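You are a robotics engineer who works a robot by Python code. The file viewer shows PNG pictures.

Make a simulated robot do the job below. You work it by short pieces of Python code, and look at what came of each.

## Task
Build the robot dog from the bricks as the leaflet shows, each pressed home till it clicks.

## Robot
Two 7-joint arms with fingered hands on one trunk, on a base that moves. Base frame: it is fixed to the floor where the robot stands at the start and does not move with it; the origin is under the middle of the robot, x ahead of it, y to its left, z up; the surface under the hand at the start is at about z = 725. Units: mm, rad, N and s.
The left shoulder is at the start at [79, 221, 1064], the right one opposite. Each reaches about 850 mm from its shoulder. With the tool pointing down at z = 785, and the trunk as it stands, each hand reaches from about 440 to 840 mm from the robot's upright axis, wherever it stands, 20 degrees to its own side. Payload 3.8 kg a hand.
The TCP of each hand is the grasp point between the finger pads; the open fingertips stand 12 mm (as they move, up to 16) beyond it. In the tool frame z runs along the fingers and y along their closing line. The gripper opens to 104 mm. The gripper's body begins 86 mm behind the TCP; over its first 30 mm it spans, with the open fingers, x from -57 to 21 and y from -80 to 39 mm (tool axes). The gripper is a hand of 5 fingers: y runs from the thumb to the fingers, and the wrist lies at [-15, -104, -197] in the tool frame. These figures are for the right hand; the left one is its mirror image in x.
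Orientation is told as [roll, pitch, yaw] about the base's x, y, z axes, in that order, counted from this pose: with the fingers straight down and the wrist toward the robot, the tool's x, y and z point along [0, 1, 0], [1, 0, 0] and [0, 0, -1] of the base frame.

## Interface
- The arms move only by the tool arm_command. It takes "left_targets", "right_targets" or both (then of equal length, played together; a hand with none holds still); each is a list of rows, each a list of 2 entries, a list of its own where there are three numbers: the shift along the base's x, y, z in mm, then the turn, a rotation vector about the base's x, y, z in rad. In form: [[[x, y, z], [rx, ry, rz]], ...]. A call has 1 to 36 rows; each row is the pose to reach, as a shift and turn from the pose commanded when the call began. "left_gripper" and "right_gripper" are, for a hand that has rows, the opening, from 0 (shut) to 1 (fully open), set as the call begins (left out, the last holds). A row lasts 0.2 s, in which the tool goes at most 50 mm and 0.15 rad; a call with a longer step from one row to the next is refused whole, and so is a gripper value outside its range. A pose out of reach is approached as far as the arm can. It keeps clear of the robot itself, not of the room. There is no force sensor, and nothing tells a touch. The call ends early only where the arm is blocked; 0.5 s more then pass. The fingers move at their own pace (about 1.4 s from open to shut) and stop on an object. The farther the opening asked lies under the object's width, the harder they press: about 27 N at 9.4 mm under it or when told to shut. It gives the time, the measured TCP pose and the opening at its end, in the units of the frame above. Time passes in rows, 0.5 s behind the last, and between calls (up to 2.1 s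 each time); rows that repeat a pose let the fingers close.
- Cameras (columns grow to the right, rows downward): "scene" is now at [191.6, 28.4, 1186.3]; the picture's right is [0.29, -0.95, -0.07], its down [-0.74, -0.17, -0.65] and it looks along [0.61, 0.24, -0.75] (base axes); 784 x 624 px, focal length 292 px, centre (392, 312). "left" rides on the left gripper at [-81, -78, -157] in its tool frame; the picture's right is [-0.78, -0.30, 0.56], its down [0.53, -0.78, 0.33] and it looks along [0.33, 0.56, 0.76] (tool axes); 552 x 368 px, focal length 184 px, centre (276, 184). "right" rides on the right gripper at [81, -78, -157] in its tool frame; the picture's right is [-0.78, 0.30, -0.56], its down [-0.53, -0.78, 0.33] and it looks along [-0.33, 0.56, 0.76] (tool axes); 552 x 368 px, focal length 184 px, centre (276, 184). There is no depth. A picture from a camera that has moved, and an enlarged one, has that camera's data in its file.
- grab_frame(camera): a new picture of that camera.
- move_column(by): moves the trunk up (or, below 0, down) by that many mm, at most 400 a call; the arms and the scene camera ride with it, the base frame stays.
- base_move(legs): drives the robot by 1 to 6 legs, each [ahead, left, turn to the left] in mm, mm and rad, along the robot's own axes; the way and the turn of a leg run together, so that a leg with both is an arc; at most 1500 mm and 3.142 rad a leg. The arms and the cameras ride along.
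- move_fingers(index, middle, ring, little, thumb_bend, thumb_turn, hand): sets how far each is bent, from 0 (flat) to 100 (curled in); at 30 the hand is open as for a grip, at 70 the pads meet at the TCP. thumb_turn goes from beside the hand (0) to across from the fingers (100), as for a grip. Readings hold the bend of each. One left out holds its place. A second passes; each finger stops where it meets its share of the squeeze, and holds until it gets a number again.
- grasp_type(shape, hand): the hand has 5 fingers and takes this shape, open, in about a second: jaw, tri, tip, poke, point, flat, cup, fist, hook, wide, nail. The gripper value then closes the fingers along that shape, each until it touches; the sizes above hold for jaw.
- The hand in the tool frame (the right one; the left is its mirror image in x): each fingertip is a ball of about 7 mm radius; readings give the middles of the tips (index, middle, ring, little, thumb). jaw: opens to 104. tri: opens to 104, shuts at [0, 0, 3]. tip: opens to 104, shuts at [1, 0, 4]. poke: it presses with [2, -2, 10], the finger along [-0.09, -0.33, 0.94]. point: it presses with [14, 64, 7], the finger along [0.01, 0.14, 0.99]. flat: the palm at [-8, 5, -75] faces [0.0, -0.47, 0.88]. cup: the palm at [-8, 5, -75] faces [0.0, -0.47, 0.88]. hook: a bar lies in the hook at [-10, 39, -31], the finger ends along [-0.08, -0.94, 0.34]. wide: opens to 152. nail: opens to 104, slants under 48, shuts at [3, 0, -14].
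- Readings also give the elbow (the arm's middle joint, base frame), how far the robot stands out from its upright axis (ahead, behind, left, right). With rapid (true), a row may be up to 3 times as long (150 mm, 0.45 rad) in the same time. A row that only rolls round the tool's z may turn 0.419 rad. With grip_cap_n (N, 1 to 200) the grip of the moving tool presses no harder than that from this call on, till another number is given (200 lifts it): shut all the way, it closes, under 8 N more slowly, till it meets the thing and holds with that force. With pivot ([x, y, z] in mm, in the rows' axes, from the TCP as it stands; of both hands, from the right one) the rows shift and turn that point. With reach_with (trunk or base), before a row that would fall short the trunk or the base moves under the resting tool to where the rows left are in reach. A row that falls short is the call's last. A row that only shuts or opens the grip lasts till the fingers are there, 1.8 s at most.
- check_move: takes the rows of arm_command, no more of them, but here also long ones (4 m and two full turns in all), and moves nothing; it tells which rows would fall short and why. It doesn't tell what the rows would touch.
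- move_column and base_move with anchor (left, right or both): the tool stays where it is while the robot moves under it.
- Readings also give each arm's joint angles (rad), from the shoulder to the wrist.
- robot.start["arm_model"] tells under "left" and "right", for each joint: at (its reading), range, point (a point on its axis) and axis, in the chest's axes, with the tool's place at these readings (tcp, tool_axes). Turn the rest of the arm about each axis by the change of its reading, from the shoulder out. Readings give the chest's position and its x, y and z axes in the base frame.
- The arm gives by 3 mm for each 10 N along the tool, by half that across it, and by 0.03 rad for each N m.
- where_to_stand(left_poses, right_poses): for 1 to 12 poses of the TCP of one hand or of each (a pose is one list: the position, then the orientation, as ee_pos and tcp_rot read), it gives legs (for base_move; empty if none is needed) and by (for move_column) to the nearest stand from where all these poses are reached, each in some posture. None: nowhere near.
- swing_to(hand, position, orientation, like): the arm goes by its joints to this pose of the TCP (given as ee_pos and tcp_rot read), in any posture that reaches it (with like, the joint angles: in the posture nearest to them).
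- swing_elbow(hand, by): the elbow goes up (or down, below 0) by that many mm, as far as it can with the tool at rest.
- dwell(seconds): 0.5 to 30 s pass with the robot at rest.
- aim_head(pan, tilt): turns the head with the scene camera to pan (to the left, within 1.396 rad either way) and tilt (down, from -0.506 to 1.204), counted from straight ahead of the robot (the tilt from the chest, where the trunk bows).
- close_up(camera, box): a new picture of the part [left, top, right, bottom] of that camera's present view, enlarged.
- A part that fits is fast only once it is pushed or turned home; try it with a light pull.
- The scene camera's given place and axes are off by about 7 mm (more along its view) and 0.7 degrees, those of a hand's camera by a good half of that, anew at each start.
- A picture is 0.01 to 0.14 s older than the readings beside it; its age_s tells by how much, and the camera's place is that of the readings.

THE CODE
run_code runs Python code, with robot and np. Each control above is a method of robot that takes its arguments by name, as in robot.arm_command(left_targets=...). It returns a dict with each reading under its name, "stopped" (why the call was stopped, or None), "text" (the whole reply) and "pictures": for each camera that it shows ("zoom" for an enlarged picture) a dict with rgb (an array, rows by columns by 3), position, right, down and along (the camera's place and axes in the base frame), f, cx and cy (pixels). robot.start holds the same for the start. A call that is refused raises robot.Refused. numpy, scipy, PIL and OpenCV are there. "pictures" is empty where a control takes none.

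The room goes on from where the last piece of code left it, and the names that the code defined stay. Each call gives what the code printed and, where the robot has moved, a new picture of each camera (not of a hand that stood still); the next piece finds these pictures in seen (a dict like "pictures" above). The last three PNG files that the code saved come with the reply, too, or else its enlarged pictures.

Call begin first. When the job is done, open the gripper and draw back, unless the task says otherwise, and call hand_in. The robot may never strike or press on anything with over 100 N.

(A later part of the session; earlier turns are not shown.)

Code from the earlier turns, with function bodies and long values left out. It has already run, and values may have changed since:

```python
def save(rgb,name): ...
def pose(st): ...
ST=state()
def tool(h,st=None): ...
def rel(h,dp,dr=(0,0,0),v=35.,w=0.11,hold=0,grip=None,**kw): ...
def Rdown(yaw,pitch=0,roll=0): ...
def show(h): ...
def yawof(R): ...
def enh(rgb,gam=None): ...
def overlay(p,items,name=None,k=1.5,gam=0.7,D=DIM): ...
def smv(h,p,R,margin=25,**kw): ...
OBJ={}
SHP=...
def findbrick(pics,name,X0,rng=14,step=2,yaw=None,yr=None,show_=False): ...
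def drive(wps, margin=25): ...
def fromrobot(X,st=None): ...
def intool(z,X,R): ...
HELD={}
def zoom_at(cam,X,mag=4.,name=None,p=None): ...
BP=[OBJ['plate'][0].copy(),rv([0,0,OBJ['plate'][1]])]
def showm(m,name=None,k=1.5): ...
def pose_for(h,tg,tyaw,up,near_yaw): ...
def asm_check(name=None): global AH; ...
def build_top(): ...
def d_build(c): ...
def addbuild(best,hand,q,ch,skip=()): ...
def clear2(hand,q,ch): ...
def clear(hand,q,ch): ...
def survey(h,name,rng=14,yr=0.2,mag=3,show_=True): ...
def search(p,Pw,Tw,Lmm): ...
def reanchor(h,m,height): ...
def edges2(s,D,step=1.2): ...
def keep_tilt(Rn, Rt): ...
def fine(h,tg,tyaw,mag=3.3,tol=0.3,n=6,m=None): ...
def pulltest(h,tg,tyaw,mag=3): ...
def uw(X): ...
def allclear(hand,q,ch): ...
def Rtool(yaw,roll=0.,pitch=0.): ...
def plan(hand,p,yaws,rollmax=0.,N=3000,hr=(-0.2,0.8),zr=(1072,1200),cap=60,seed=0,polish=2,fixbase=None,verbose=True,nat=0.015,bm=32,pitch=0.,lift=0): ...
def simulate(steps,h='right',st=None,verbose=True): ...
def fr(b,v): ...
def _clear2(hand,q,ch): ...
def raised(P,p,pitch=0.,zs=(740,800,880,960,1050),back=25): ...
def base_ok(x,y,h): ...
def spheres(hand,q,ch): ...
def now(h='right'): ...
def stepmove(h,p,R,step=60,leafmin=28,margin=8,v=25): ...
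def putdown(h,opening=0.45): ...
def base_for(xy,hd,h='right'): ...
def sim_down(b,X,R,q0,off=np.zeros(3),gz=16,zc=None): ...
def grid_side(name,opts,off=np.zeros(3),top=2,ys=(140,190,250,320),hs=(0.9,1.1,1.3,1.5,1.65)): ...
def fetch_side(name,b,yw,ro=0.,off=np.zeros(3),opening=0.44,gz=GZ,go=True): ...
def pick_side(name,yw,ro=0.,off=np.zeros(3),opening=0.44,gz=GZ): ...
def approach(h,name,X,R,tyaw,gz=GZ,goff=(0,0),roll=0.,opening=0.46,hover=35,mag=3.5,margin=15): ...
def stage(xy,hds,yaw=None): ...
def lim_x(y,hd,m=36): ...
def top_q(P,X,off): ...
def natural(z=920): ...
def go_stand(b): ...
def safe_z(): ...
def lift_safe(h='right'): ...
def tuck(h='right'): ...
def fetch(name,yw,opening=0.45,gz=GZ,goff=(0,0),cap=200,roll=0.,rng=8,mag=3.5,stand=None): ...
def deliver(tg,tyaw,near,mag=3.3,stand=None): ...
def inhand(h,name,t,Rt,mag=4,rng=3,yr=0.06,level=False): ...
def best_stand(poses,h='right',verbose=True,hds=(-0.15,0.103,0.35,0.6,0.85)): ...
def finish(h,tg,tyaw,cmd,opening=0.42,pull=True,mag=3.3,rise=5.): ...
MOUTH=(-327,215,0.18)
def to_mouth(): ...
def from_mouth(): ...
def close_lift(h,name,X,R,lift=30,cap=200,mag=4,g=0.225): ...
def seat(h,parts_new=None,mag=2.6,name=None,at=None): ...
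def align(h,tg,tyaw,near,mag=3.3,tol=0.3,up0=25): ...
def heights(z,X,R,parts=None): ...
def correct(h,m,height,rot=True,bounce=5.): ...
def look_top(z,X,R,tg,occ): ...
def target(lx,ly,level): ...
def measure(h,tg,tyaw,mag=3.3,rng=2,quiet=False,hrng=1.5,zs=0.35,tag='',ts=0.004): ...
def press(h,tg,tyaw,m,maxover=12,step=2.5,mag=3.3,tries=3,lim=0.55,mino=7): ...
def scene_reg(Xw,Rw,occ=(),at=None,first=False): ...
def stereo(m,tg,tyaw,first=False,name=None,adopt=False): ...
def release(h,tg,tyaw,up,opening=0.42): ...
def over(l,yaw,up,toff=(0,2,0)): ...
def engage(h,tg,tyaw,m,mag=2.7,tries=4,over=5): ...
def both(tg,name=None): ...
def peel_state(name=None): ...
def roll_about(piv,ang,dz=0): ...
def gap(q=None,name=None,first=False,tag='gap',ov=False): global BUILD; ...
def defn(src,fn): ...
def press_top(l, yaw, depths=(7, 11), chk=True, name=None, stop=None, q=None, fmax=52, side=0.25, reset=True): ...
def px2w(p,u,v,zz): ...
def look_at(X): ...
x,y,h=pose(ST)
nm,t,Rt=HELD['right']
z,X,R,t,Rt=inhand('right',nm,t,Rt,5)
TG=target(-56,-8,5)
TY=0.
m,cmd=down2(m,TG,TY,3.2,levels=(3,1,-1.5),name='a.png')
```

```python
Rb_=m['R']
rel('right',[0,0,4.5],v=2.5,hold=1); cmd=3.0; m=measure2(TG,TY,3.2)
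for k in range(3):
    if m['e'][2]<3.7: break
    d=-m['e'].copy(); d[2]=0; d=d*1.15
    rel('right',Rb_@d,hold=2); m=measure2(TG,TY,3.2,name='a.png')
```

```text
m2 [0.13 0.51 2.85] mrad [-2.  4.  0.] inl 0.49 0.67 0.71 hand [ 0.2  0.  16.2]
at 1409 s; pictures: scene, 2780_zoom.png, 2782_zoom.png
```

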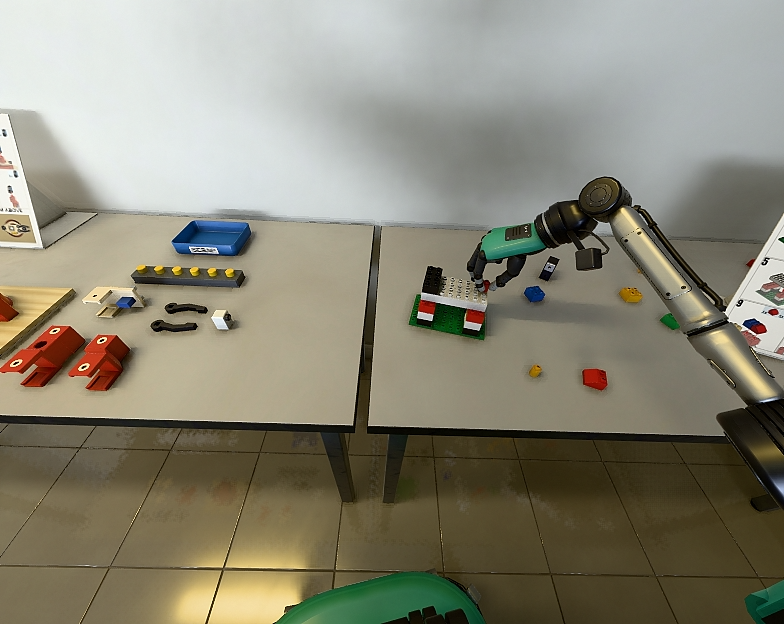

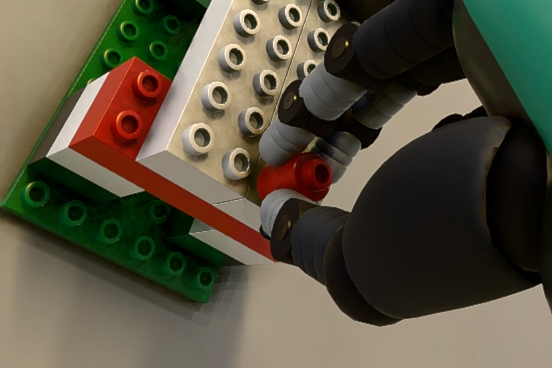

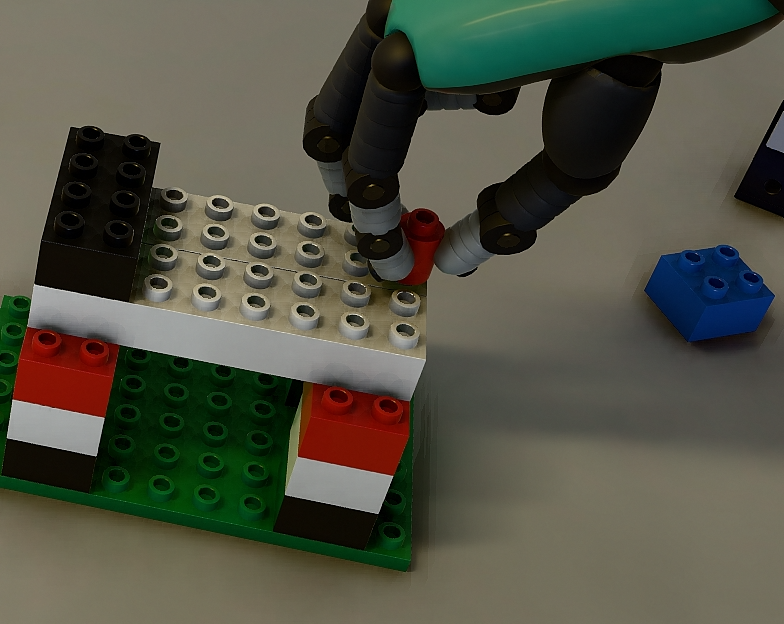

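```python
m['e'][2]=cmd
m,cmd=down2(m,TG,TY,3.2,levels=(-0.5,-3.5),name='a.png')
```

```text
cmd -0.5 m2 [-0.   -0.25  0.78] mrad [-4.  6.  0.] inl 0.45 0.67 0.71 hand [-0.5 -0.2 16.6]
cmd -3.5 m2 [0.07 0.21 0.09] mrad [-14.  10.   0.] inl 0.58 0.68 0.71 hand [-0.1 -0.1 16. ]
at 1410 s; pictures: scene, right, a.png
```

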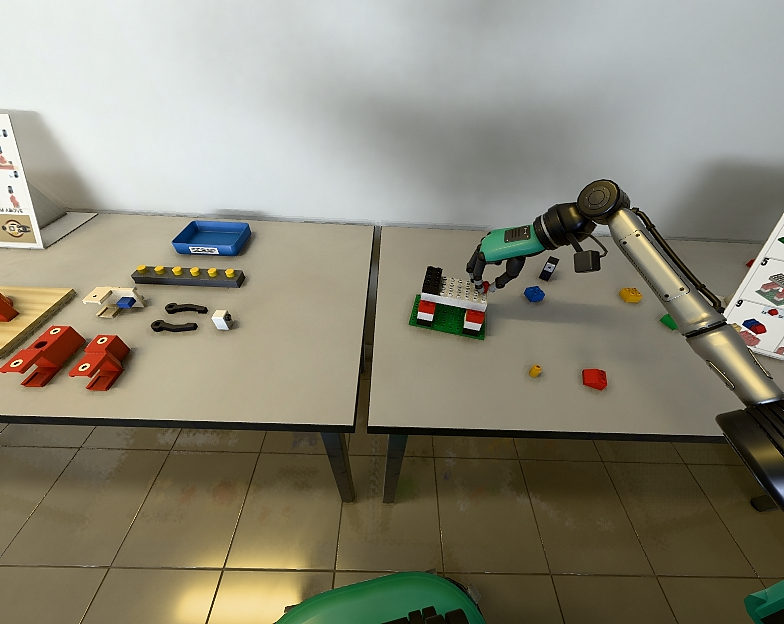

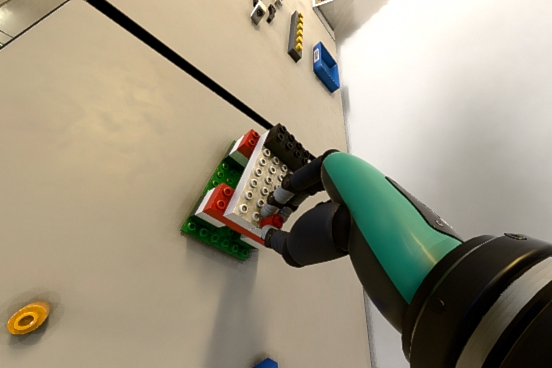

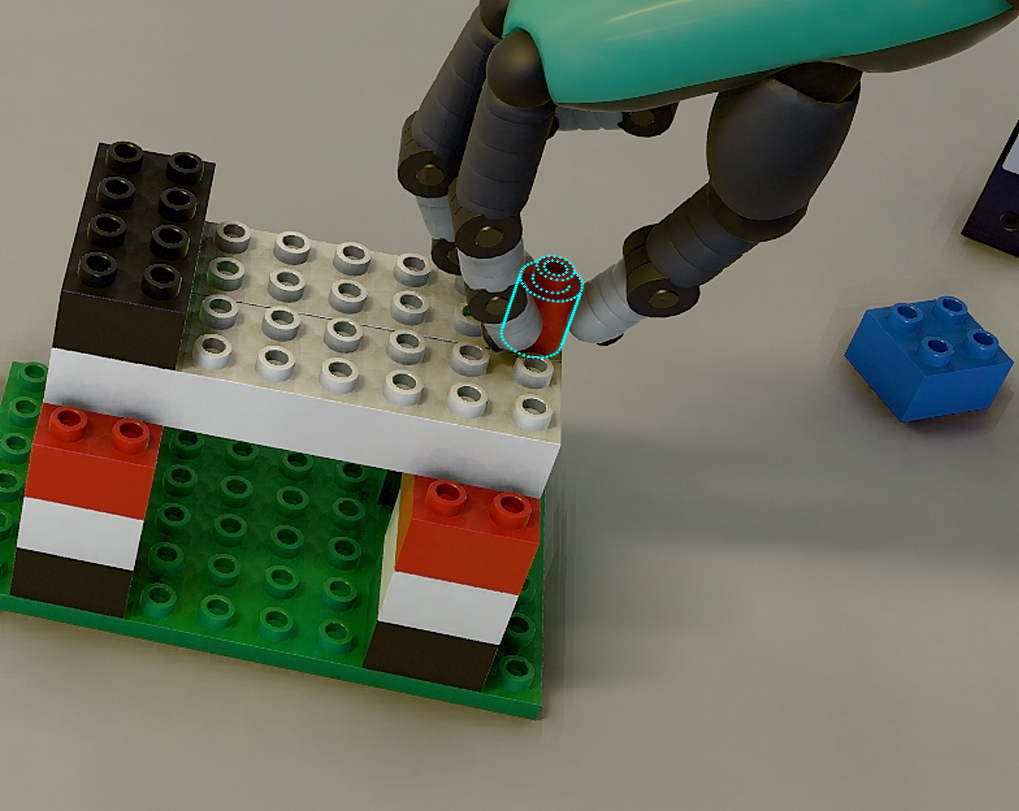

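```python
release('right',TG,TY,3.0,opening=0.18); rel('right',[0,0,15],grip=0.3,grip_cap_n=200,hold=1)
hh=gap(name='a.png',ov=True)
z=zoom_at('right',BP[0]+BP[1]@(TG+[0,0,10]),4); save(enh(z['rgb'],0.7),'b.png')
```

```text
gap rr ends +x -x +y -y [0.8, 1.1, 0.4, 1.5] inl 0.81 build 0.74
at 1414 s; pictures: scene, right, a.png, b.png
```

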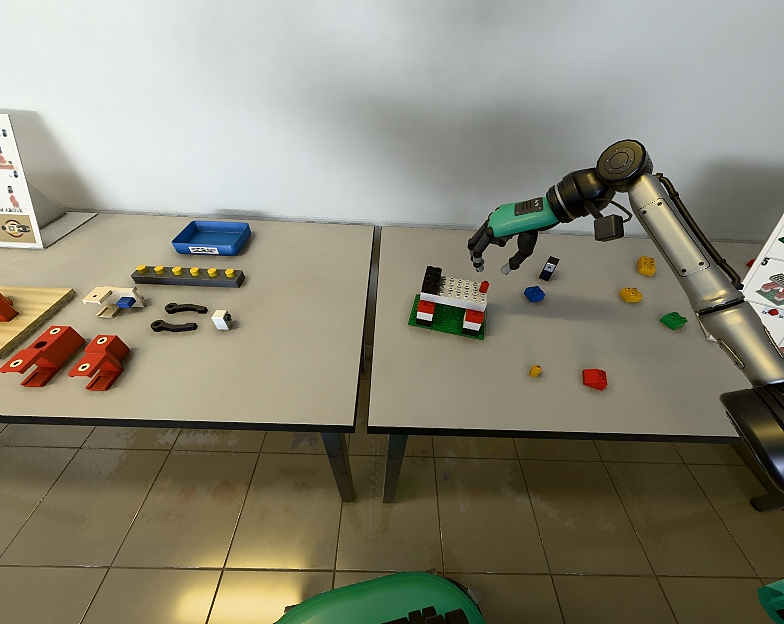

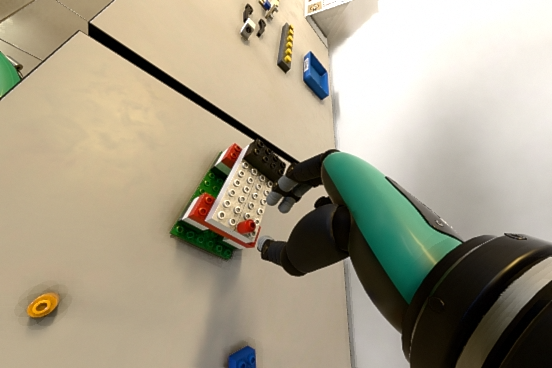

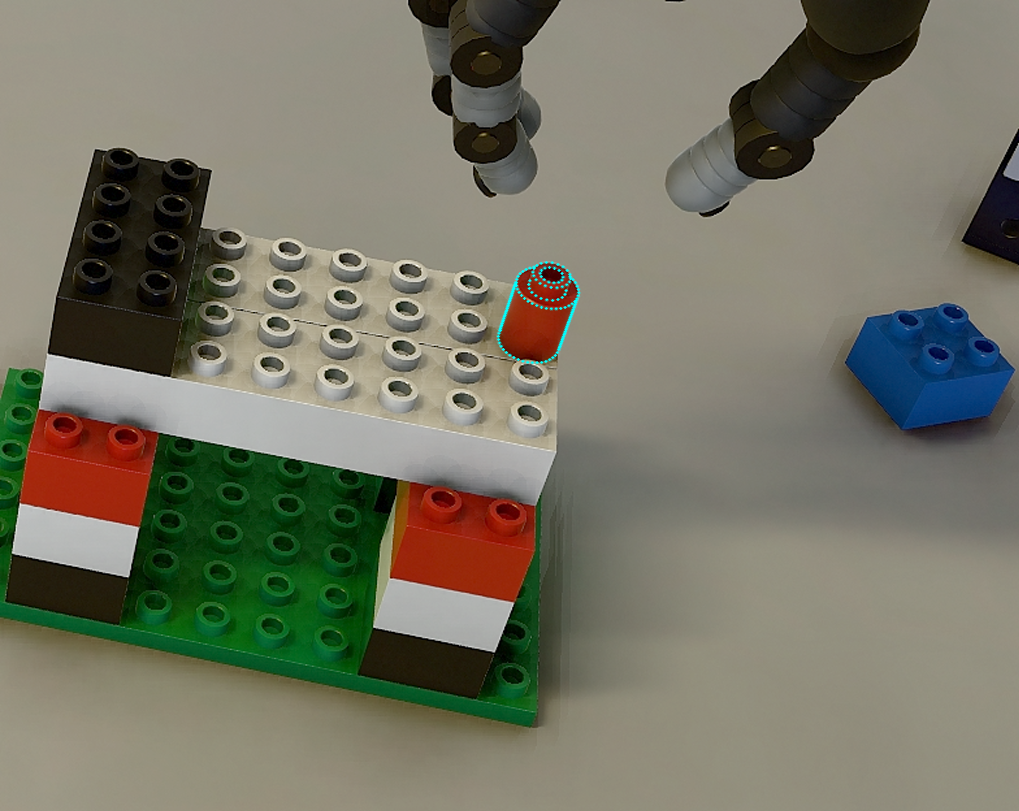

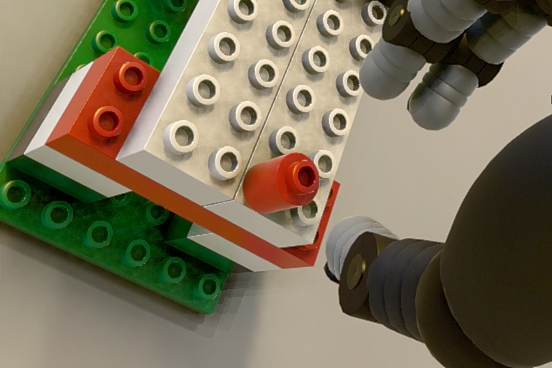

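```python
defn('''
def gap2(q=None,mag=3,name=None,name2=None,first=False,free='zrp'):
    global BUILD
    q=q or BUILD[-1]; full=BUILD; qq=[Part(q.nx,q.ny,q.kind)]
    z=zoom_at('right',BP[0]+BP[1]@(q.off+[0,0,0]),mag); look_build(z,rng=4,yr=0.04)
    BUILD=[o for o in full if o is not q]; others=BUILD
    try:
        X,R=BP; oc=[(qq,X+R@(q.off+[0,0,0.5]),R@rv([0,0,q.yaw]))]
        X,R,it=look_build(z,oc,rng=1,yr=0); X,R,i2=look_top(z,X,R,q.off,oc)
        Xb,Rb=X+R@q.off,R@rv([0,0,q.yaw]); z2,info=scene_reg(X,R,[(qq,Xb+[0,0,1],Rb)],at=Xb-[0,0,5],first=first)
    finally: BUILD=full
    best=None; L=8*q.nx; W=8*q.ny
    for h0,rl,tl in [(0,0,0),(1.6,0,0),(3.2,0,0)]+[(1.0,s*0.8/W,0) for s in (1,-1)]+[(1.0,0,s*0.8/L) for s in (1,-1)]:
        X1,R1,ib=refine([z,z2],qq,Xb+[0,0,h0],Rb@rv([rl,tl,0]),free,prior=dict(r=0.1,p=0.1),Ls=(1.2,.8,.5,.5),occ=[(others,X,R)])
        if best is None or ib['inl']>best[2]['inl']: best=(X1,R1,ib)
    X1,R1,ib=best; a,b_=max(8*q.nx-8,8),max(8*q.ny-8,8)
    hh=[round(float((R.T@(X1+R1@[u,v,0]-Xb))[2]),1) for u,v in ((a,0),(-a,0),(0,b_),(0,-b_))]
    print('gap2',q.name,hh,'xy',np.round((R.T@(X1-Xb))[:2],2),'inl',ib['inl'],it['inl'],info['inl'])
    if name: overlay(z2,[(qq,X1,R1)],name,k=1.3,gam=0.7)
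    if name2: overlay(z,[(qq,X1,R1)],name2,k=1.7,gam=0.7)
    return hh
''','g2')
gap2(); gap2(free='xyzrp')
rel('right',[0,0,0],grip=0.07)
zt=TG[2]+19.2+4.4
hh=press_top([-56,-16.3,zt-0.5],1.44,depths=(3,6),side=0.2,name='a.png')
rel('right',[0,0,25],v=12,hold=1); gap2(name='b.png'); gap2(free='xyzrp'); gap()
```

```text
gap2 rr [-0.2, -0.1, -0.3, -0.1] xy [-0.  0.] inl 0.75 0.68 0.74
gap2 rr [-0.1, 0.1, -0.4, 0.3] xy [-0.05 -0.42] inl 0.74 0.68 0.74
 press [-56. -16.] over 3 ~12 N tool y 0.3 tips [9.9, 3.1] [10.5, 4.3] gap rr ends +x -x +y -y [1.4, 1.7, 0.2, 2.9] inl 0.64 build 0.73
 press [-56. -16.] over 6 ~23 N tool y -0.1 tips [10.2, 4.4] [10.5, 4.3] gap rr ends +x -x +y -y [-0.7, -0.8, -0.3, -1.2] inl 0.66 build 0.74
   slid [-0.9 -0.2 -0.3] 0.59
gap2 rr [-0.3, -0.2, -0.2, -0.3] xy [0. 0.] inl 0.74 0.67 0.74
gap2 rr [-0.4, -0.3, -0.4, -0.3] xy [-0.03 -0.39] inl 0.75 0.67 0.74
gap rr ends +x -x +y -y [-0.1, -0.1, -0.1, -0.1] inl 0.79 build 0.74
at 1424 s; pictures: scene, right, a.png, b.png
```

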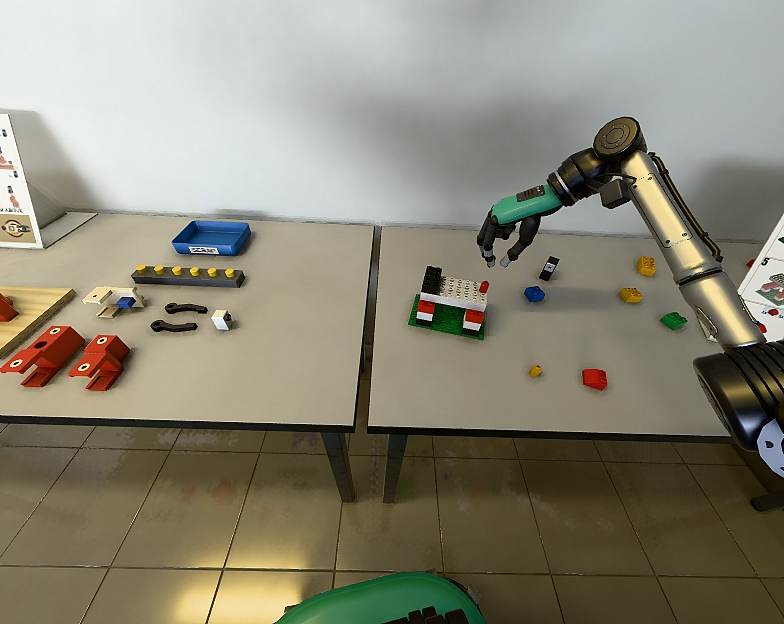

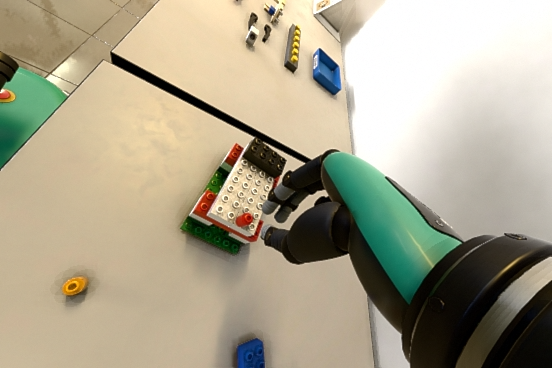

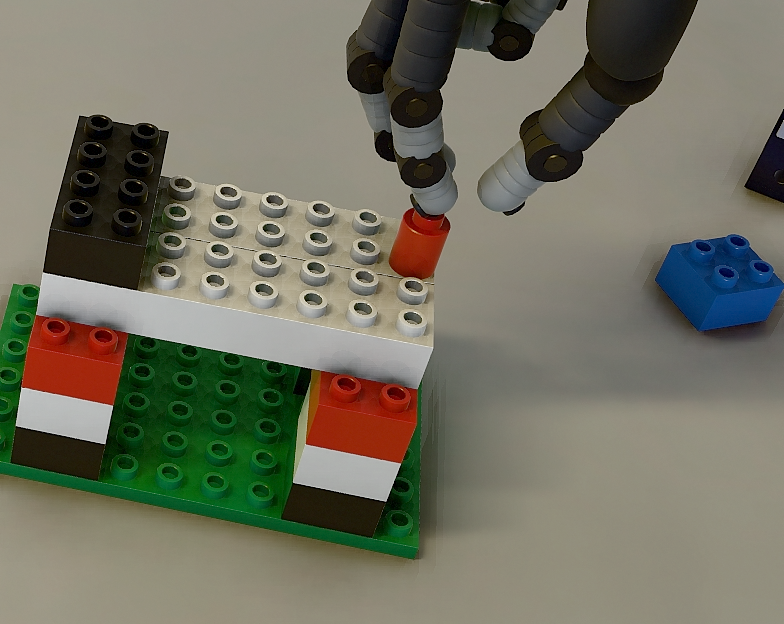

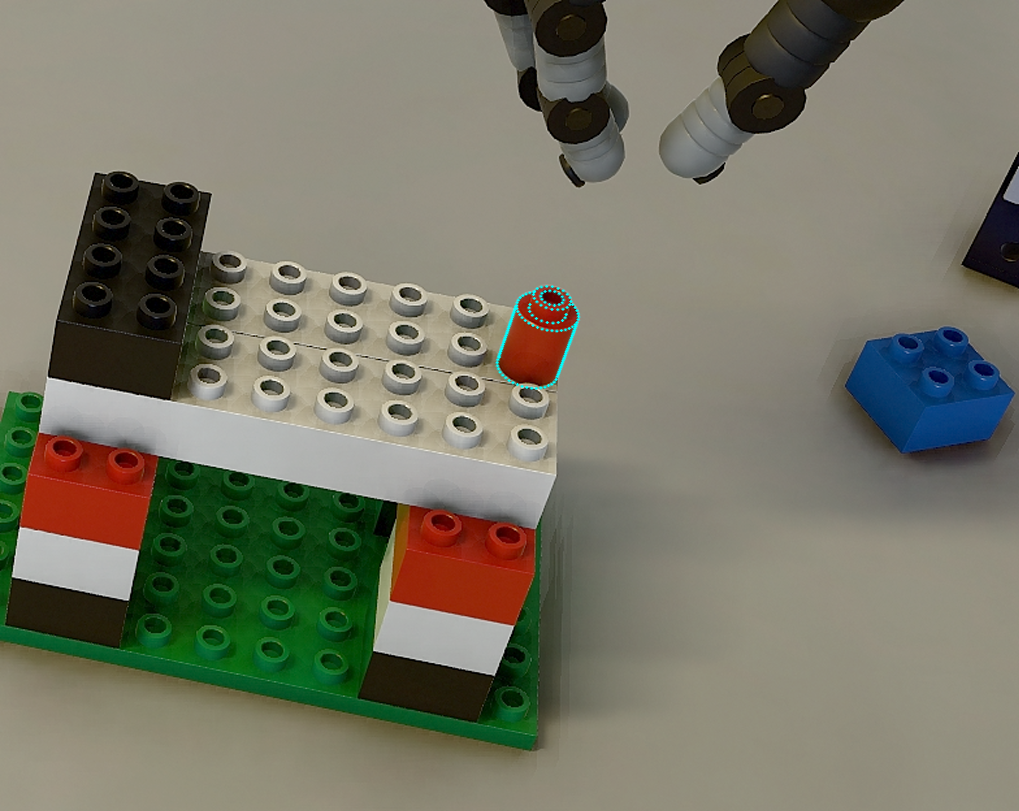

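```python
rel('right',[0,0,0],grip=0.6)
to_mouth()
smv('right',fromrobot([520,-420,830]),Rdown(-0.1)); drive([(-200,200,0.18)]); smv('right',[480,-130,825],Rdown(-0.1)); drive([(-90,200,0.18)])
name='blue23'; X=OBJ[name][0]; smv('right',[X[0]-5,X[1],800],Rdown(-0.1))
z=zoom_at('right',X+[0,0,10],3); X,Rb,info=findbrick([z],name,X,rng=14,yaw=OBJ[name][1],yr=0.3); print(X,yawof(Rb),info); X,Rb=dealias([z],name,X,Rb)
overlay(z,[([SHP[name]],X,Rb)],'b.png',k=1.6,gam=0.6); show('right'); print(now())
```

```text
base [-329.1   803.6     0.18] {'base': (58, ''), 'rbuild': (60, 'fing'), 'rtable': (107, 'elbow'), 'laisle': (207, 'elbow')}
mv err [-0.7   3.12  1.4 ] [ 0. -0.  0.] []
right [234.5, 513.8, 833.1] [0.003, -0.006, -0.075] w 61.3 q [0.335, 0.738, 0.204, 2.11, 0.586, -1.595, 0.422] elb [-128.3, 407.6, 857.2]
base [-332.1   213.7     0.17] {'rtable': (68, 'fing'), 'rside': (88, 'elbow'), 'rleaf': (91, 'fing'), 'base': (218, '')}
base [-197.4   199.6     0.17] {'rtable': (61, 'fing'), 'rside': (62, 'elbow'), 'rleaf': (131, 'cam'), 'base': (190, '')}
base [-93.3  198.3    0.17] {'rleaf': (43, 'cam'), 'rtable': (60, 'fing'), 'rside': (66, 'elbow'), 'base': (170, '')}
[ 630.98 -138.02  724.  ] -0.10156095078708492 {'n': 496, 'inl': 0.75, 'rms': 0.11}
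 alias [(-1, 0.44), (0, 0.75), (1, 0.41)]
right [621.9, -136.8, 799.7] [0.0, 0.001, -0.103] w 61.3 q [0.855, 0.679, -0.096, 1.354, 0.531, -1.323, 0.199] elb [203.9, -157.3, 894.4]
{'side': (69, 'palm'), 'leaf': (83, 'cam'), 'back': (278, 'fing')}
at 1446 s; pictures: scene, right, left, b.png
```

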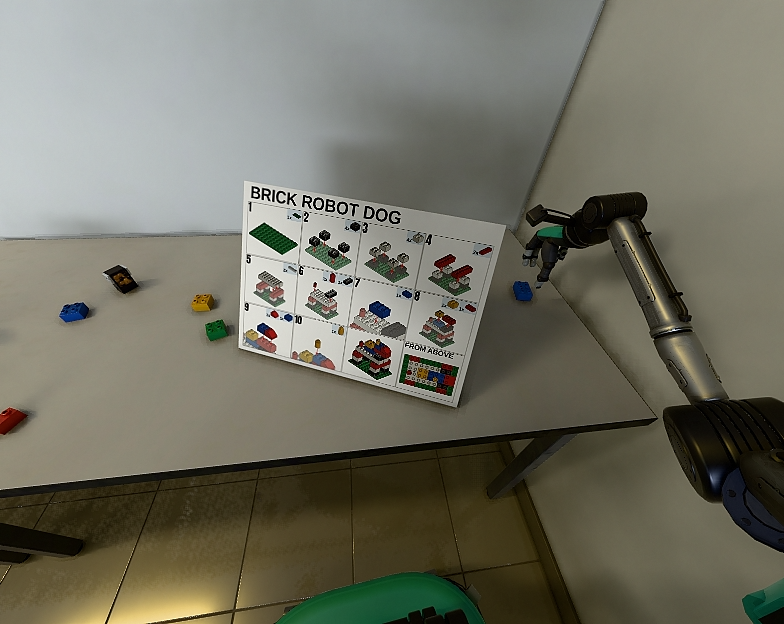

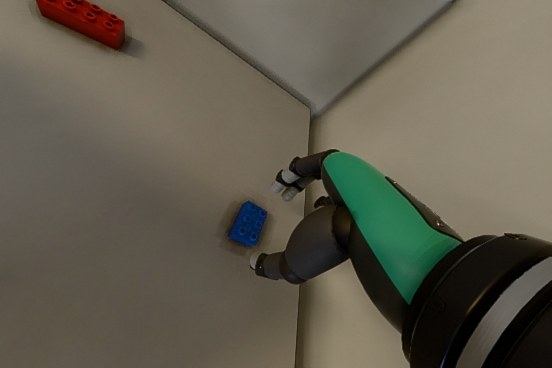

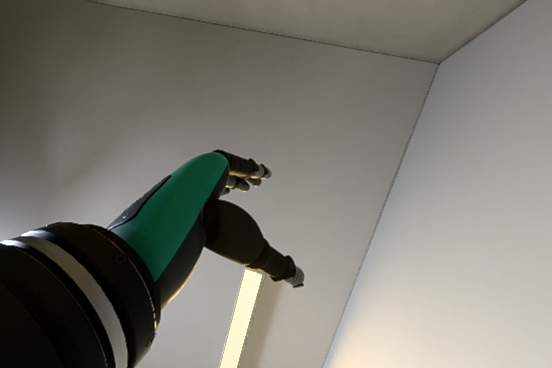

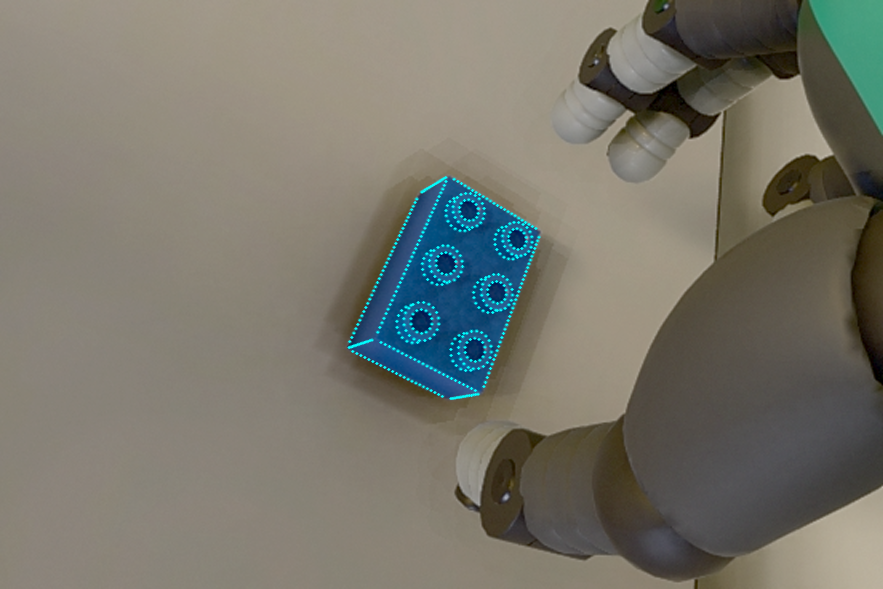

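```python
X,Rb=approach('right',name,X,Rb,-0.1,opening=0.62,mag=3.3)
close_lift('right',name,X,Rb,lift=30,mag=3.5,g=0.38)
smv('right',[590,-135,815],Rdown(-0.1)); drive([(-200,200,0.18)])
smv('right',fromrobot([520,-420,830]),Rdown(-0.1)); drive([MOUTH]); from_mouth()
SP=np.array([440.,760,724])
b=best_stand([(SP+[0,0,16],Rdown(-0.3)),(SP+[0,0,16],Rdown(1.27))]); show('right')
```

```text
approach [ 633.09 -136.83  724.  ] -0.101 {'n': 497, 'inl': 0.78, 'rms': 0.09} [-0.18  0.14 -0.84] [-0.  0.  0.]
 in hand [-0.7  -1.68 16.69] tilt/yaw world [ -0.  -0. -95.] {'n': 456, 'inl': 0.75, 'rms': 0.13} w 42.5
 in hand [-0.53 -1.41 16.69] tilt/yaw world [  0.  -3. -90.] {'n': 447, 'inl': 0.77, 'rms': 0.1} w 42.4
[9.1, 27.7, 5.0] [-7.7, 26.7, 4.3] [0.9, -30.6, 2.4]
base [-201.4   201.1     0.17] {'rtable': (47, 'fing'), 'rleaf': (49, 'cam'), 'rside': (67, 'elbow'), 'base': (174, '')}
base [-322.9   217.      0.17] {'rside': (58, 'elbow'), 'rtable': (64, 'fing'), 'rleaf': (137, 'cam'), 'base': (192, '')}
mv err [ 1.97 -0.84 -2.7 ] [-0.  0.  0.] []
base [-348.4   758.9     0.17] {'rtable': (69, 'fing'), 'rside': (90, 'elbow'), 'rleaf': (98, 'fing'), 'base': (221, '')}
stand [-190.41  810.      0.35] cost 0.09 [ 0.95  0.98 -0.78  1.55  1.49 -1.04 -0.63]
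right [227.2, 606.2, 900.3] [0.0, 0.003, 0.376] w 42.5 q [0.855, 0.881, -0.312, 2.058, 0.92, -1.58, 0.405] elb [-63.5, 354.8, 922.8]
at 1465 s; pictures: scene, right, left, a.png
```

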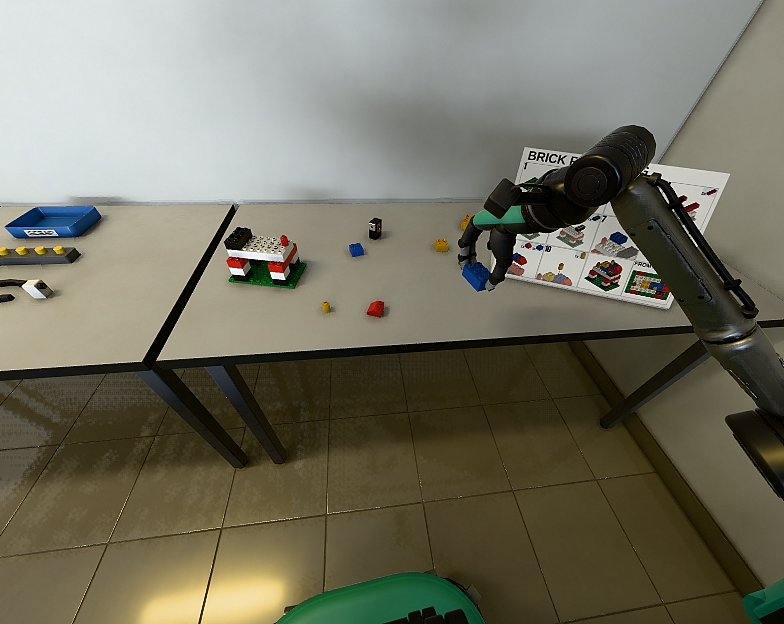

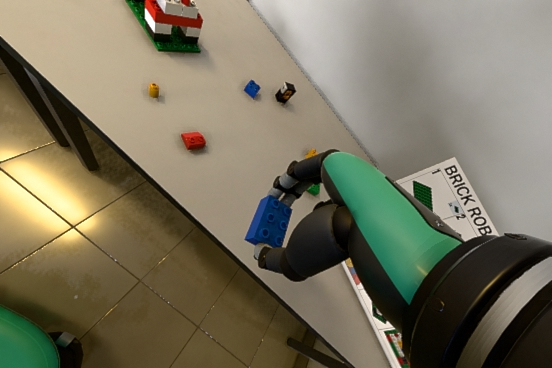

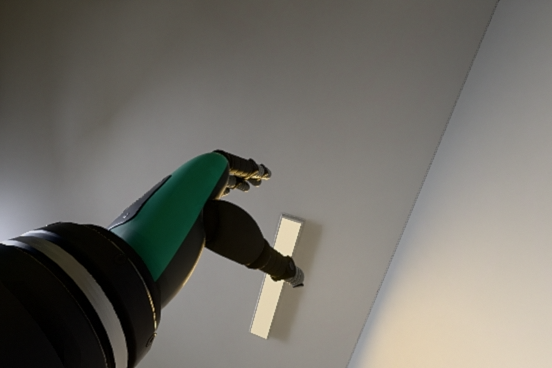

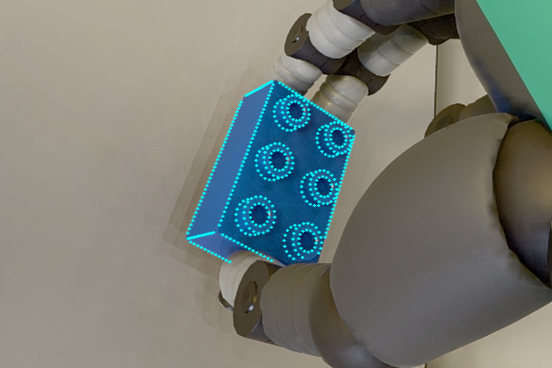

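```python
tuck(); go_stand(b)
smv('right',SP+[0,0,110],Rdown(1.27)); smv('right',SP+[0,0,45],Rdown(1.27))
X,Rb,info=putdown('right',opening=0.62)
smv('right',X+[0,0,65],Rdown(-0.3))
X,Rb=approach('right',name,X,Rb,-0.3,opening=0.45,mag=3.3)
close_lift('right',name,X,Rb,lift=30,mag=3.5,g=0.22)
```

```text
base [-190.1   806.2     0.35] {'base': (89, ''), 'rtable': (104, 'elbow'), 'rbuild': (124, 'fing'), 'laisle': (242, 'elbow')}
mv err [ 1.   2.9 -0.4] [-0. -0.  0.] []
survey blue23 [438.79 762.42 724.  ] 1.267 {'n': 497, 'inl': 0.69, 'rms': 0.1}
 approach [438.72 760.98 723.91] 1.268 {'n': 414, 'inl': 0.72, 'rms': 0.09} [-0.48  0.51 -0.37] [0. 0. 0.]
 in hand [ 0.72  1.12 16.58] tilt/yaw world [  -0.    0. 1240.] {'n': 387, 'inl': 0.75, 'rms': 0.1} w 27.7
 in hand [ 0.97  1.02 16.62] tilt/yaw world [  -1.    1. 1249.] {'n': 395, 'inl': 0.74, 'rms': 0.12} w 27.8
[9.1, 22.1, 3.6] [-7.8, 21.3, 4.2] [-0.3, -20.8, 3.1]
at 1487 s; pictures: scene, right, left, b.png, a.png
```

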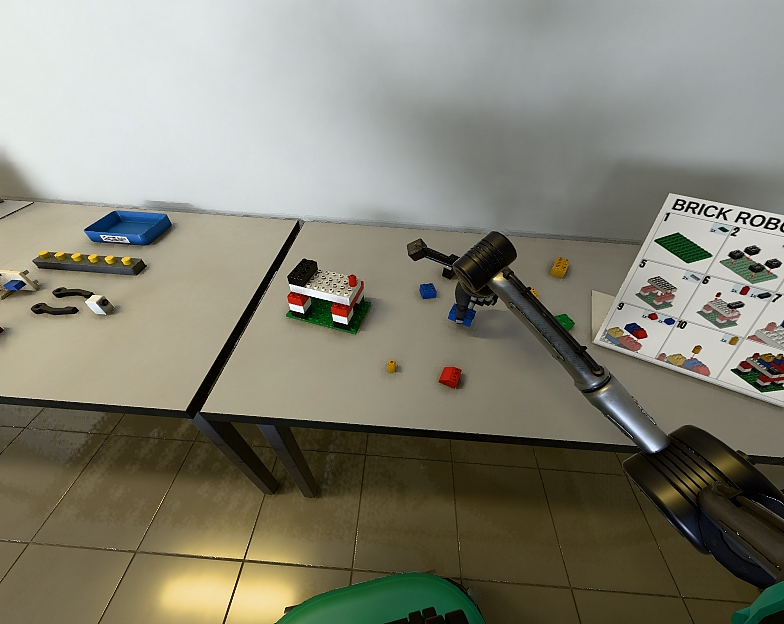

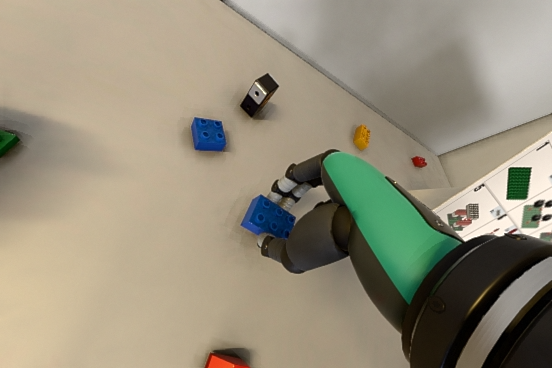

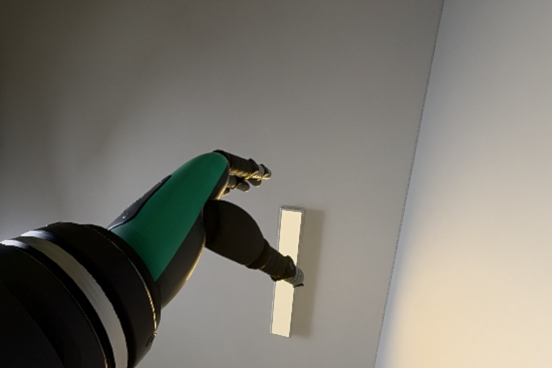

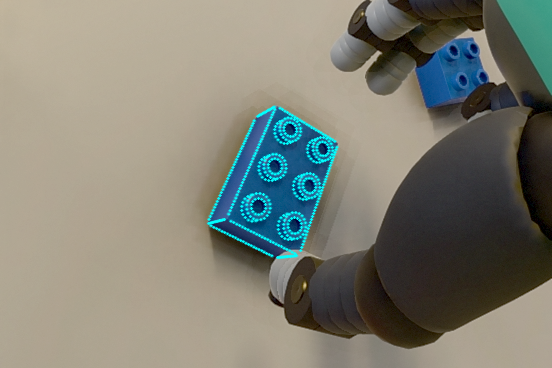

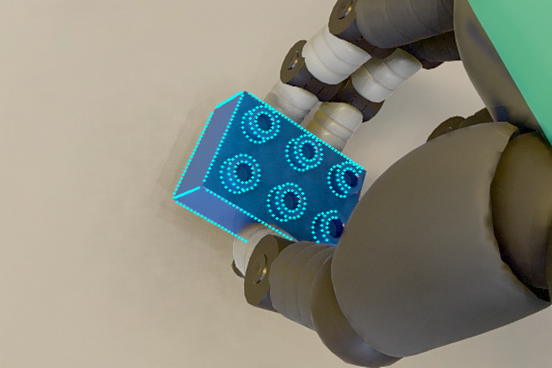

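```python
TG=target(-8,0,5); TY=0.; ZOFF=4
m=bring(TG,TY,-0.14,mag=2.8,up=32); m=fine3(m,TG,TY,mag=2.8); show('right')
```

```text
base [-243.8 1193.8    0.1] {'base': (38, ''), 'rbuild': (44, 'fing'), 'rtable': (88, 'elbow'), 'laisle': (264, 'elbow')}
build [ 435.51 1045.27  722.54] 1.442 {'n': 3942, 'inl': 0.42, 'rms': 0.15}
 m2 [-0.66 -0.15 30.46] mrad [ 11.  30. -19.] inl 0.62 0.54 0.7 hand [ 0.4  1.  16.7]
 m2 [ 0.42  0.77 11.56] mrad [ 6. -2. -4.] inl 0.59 0.54 0.72 hand [ 0.9  0.5 15.8]
 m2 [-1.02 -0.51  5.54] mrad [ 4.  3. 21.] inl 0.65 0.61 0.71 hand [-0.3  1.3 17. ]
 m2 [ 0.63 -0.56  6.16] mrad [-5. -4.  7.] inl 0.64 0.6 0.73 hand [-0.4  1.4 17.3]
 m2 [0.11 0.1  6.18] mrad [-7.  2.  1.] inl 0.64 0.6 0.72 hand [-0.3  1.4 17.1]
right [432.8, 1036.0, 831.5] [0.038, -0.019, -0.111] w 28.0 q [0.962, 0.508, -0.457, 1.646, 0.389, -1.522, 0.637] elb [61.2, 873.8, 887.9]
at 1504 s; pictures: scene, right, left, a.png, b.png
```

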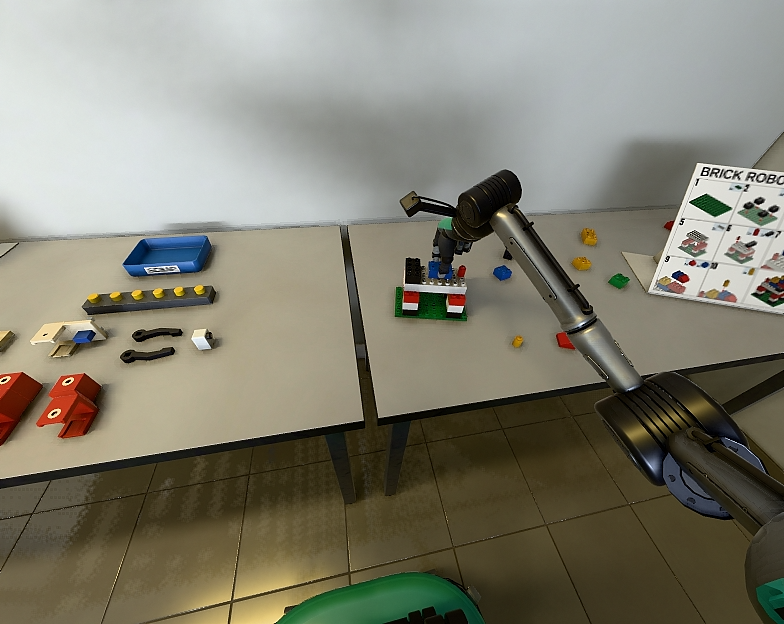

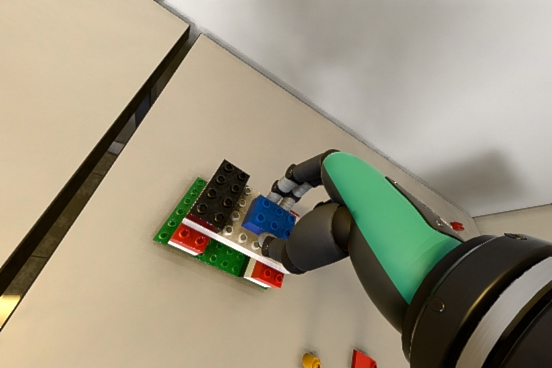

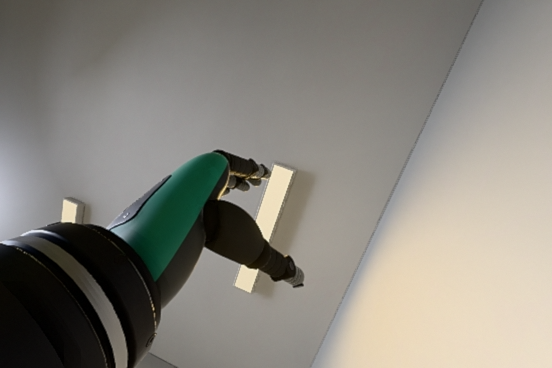

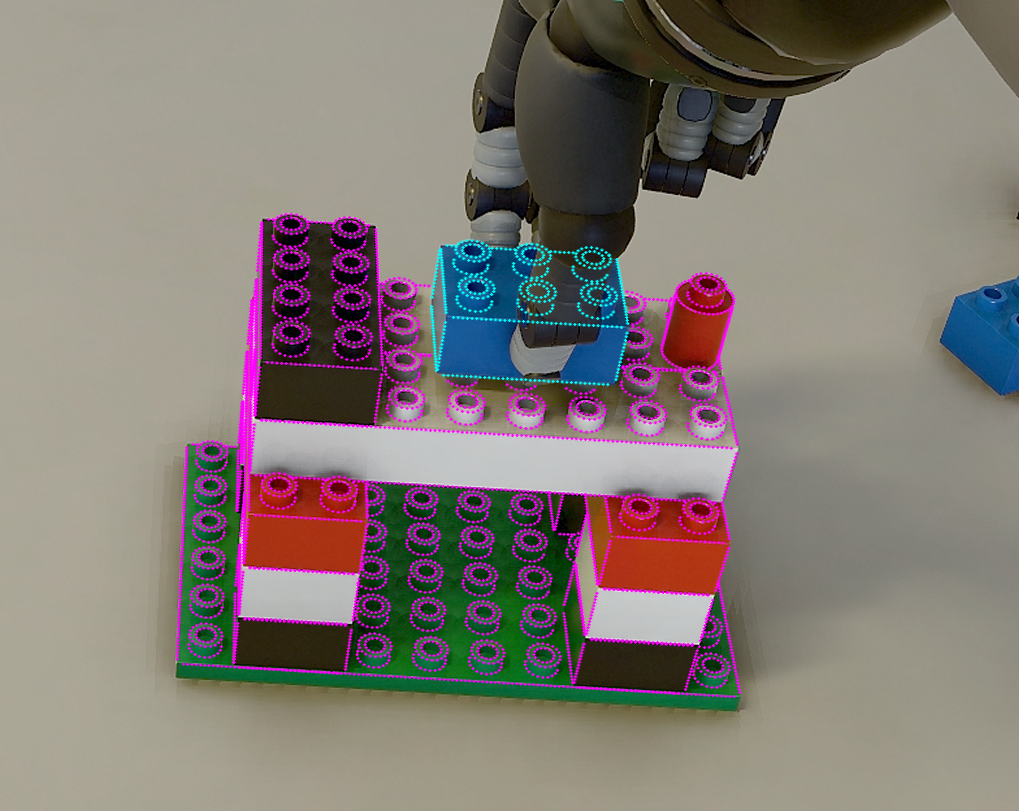

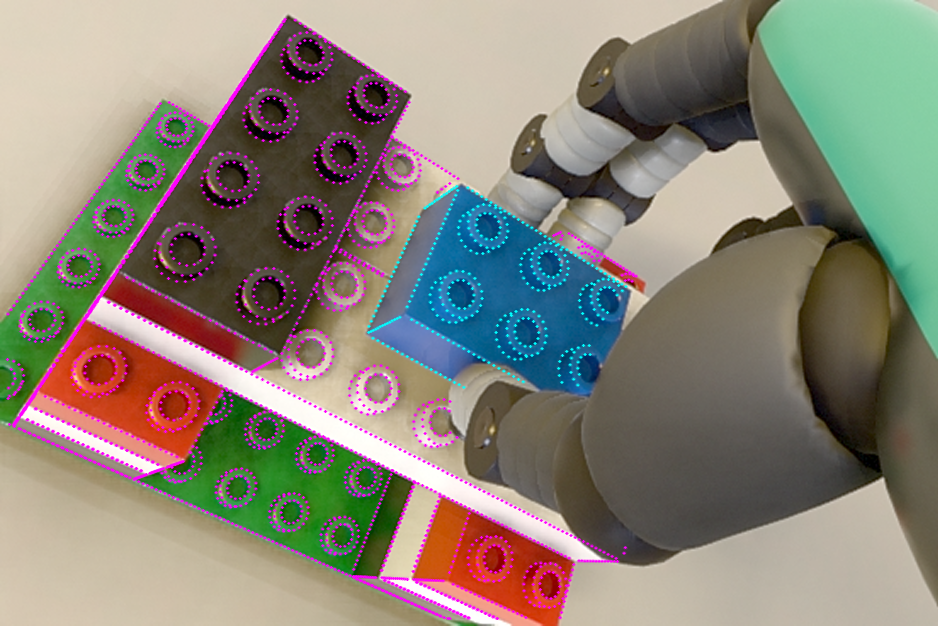

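```python
m,cmd=down2(m,TG,TY,2.8,levels=(1.5,-3))
assert m['e'][2]<3.5 and np.linalg.norm(m['e'][:2])<0.6
release('right',TG,TY,5.0,opening=0.42); hh=gap()
rel('right',[0,0,12],grip=0.07)
zt=TG[2]+19.2+4.4
smv('right',tool('right')[0]+[0,0,5],Rdown(1.44))
hh=press_top([-8,0,zt+2.5],1.44,depths=(8,12,15),stop=[0,1,2,3],side=0.18,name='a.png')
```

```text
cmd 1.5 m2 [-0.03 -0.09  3.39] mrad [-10.   1.  -1.] inl 0.64 0.62 0.74 hand [-0.3  1.5 17. ]
cmd -3 m2 [-0.07 -0.17  2.97] mrad [-5.  5. -2.] inl 0.63 0.63 0.73 hand [-0.4  1.2 16.3]
gap blue23 ends +x -x +y -y [3.0, 3.1, 3.2, 2.9] inl 0.63 build 0.72
 press [-8  0] over 8 ~32 N tool y 1.7 tips [10.6, 3.0] [10.3, 4.4] gap blue23 ends +x -x +y -y [2.7, 2.6, 2.8, 2.6] inl 0.55 build 0.71
 press [-8  0] over 12 ~35 N tool y 0.2 tips [11.0, 3.7] [11.2, 4.8] gap blue23 ends +x -x +y -y [-0.1, -0.0, 0.0, -0.2] inl 0.57 build 0.72
   slid [ 0.3 -0.1  0.2] 0.55
at 1524 s; pictures: scene, right, a.png
```

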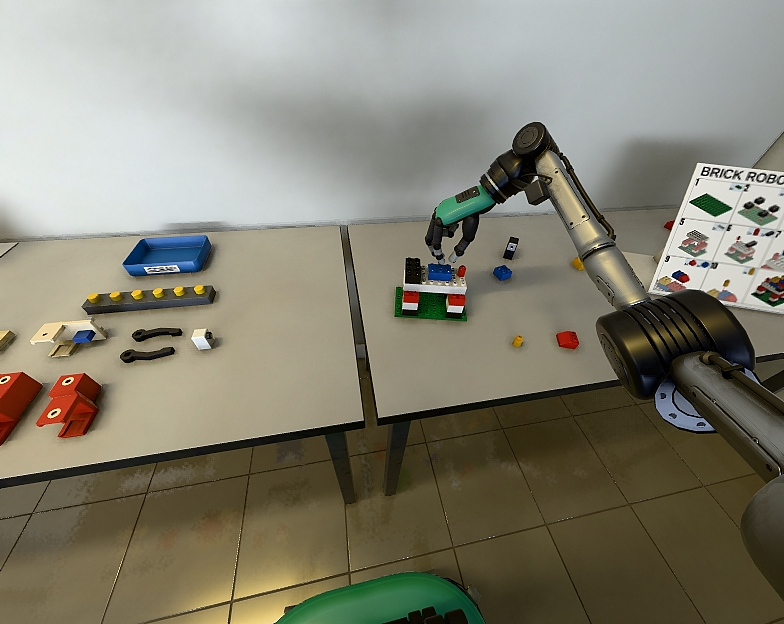

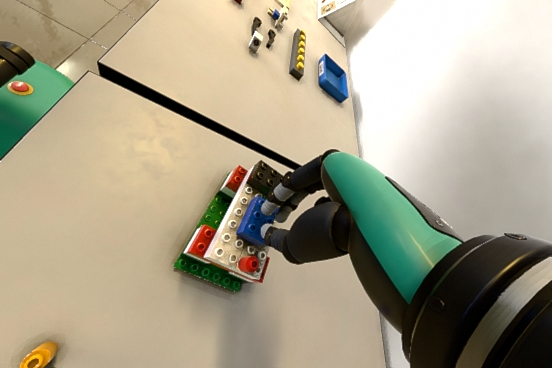

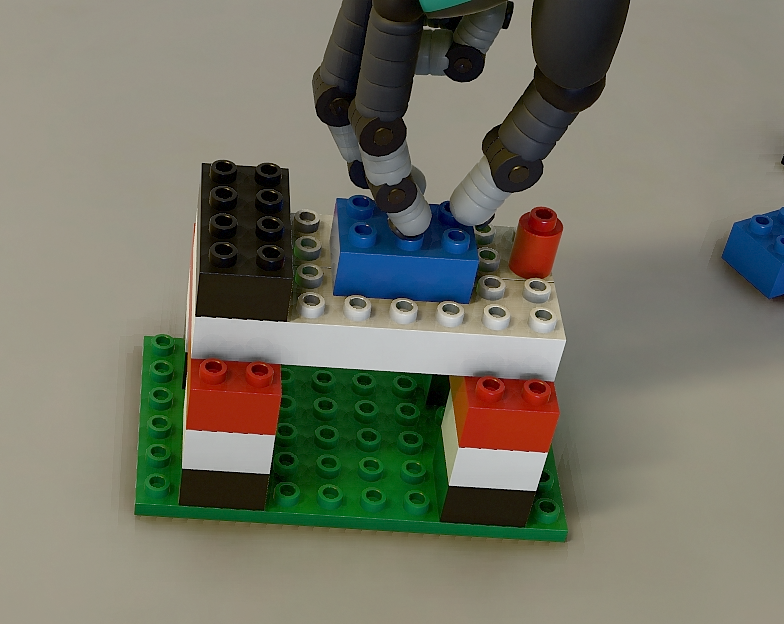

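```python
rel('right',[0,0,40],v=15,grip=0.45,hold=1); gap2()
name='y22'
X,Rb=goto_obj(name,0.12,up=80,mag=3.3)
X,Rb=approach('right',name,X,Rb,0.12,opening=0.45,mag=3.5)
close_lift('right',name,X,Rb,lift=30,mag=4,g=0.22)
```

```text
gap2 blue23 [-0.1, -0.1, -0.0, -0.1] xy [0. 0.] inl 0.75 0.6 0.72
stand [-61.52 644.07   0.1 ] cost 0.06 [ 1.03  0.56 -0.93  1.65  0.47 -1.3   0.83]
base [-60.2 642.9   0.1] {'rleaf': (30, 'palm'), 'rbuild': (65, 'fing'), 'rtable': (82, 'elbow'), 'base': (85, '')}
survey [570.07 595.59 724.  ] 0.124 {'n': 366, 'inl': 0.68, 'rms': 0.12}
right [570.7, 593.6, 804.8] [0.006, 0.003, 0.126] w 46.4 q [0.977, 0.417, -0.656, 1.693, 0.4, -1.503, 0.637] elb [247.2, 353.2, 876.3]
 approach [569.48 594.21 723.67] 0.126 {'n': 366, 'inl': 0.72, 'rms': 0.12} [-0.74  1.33 -0.26] [ 0.01 -0.01 -0.  ]
 in hand [-1.98  0.07 16.69] tilt/yaw world [ -0.   0. 137.] {'n': 307, 'inl': 0.76, 'rms': 0.11} w 27.0
 in hand [-2.09 -0.03 16.75] tilt/yaw world [  1.  -1. 141.] {'n': 306, 'inl': 0.69, 'rms': 0.13} w 26.6
[8.9, 19.6, 3.6] [-7.7, 20.6, 4.0] [1.0, -20.8, 3.5]
at 1544 s; pictures: scene, right, left, b.png, a.png
```

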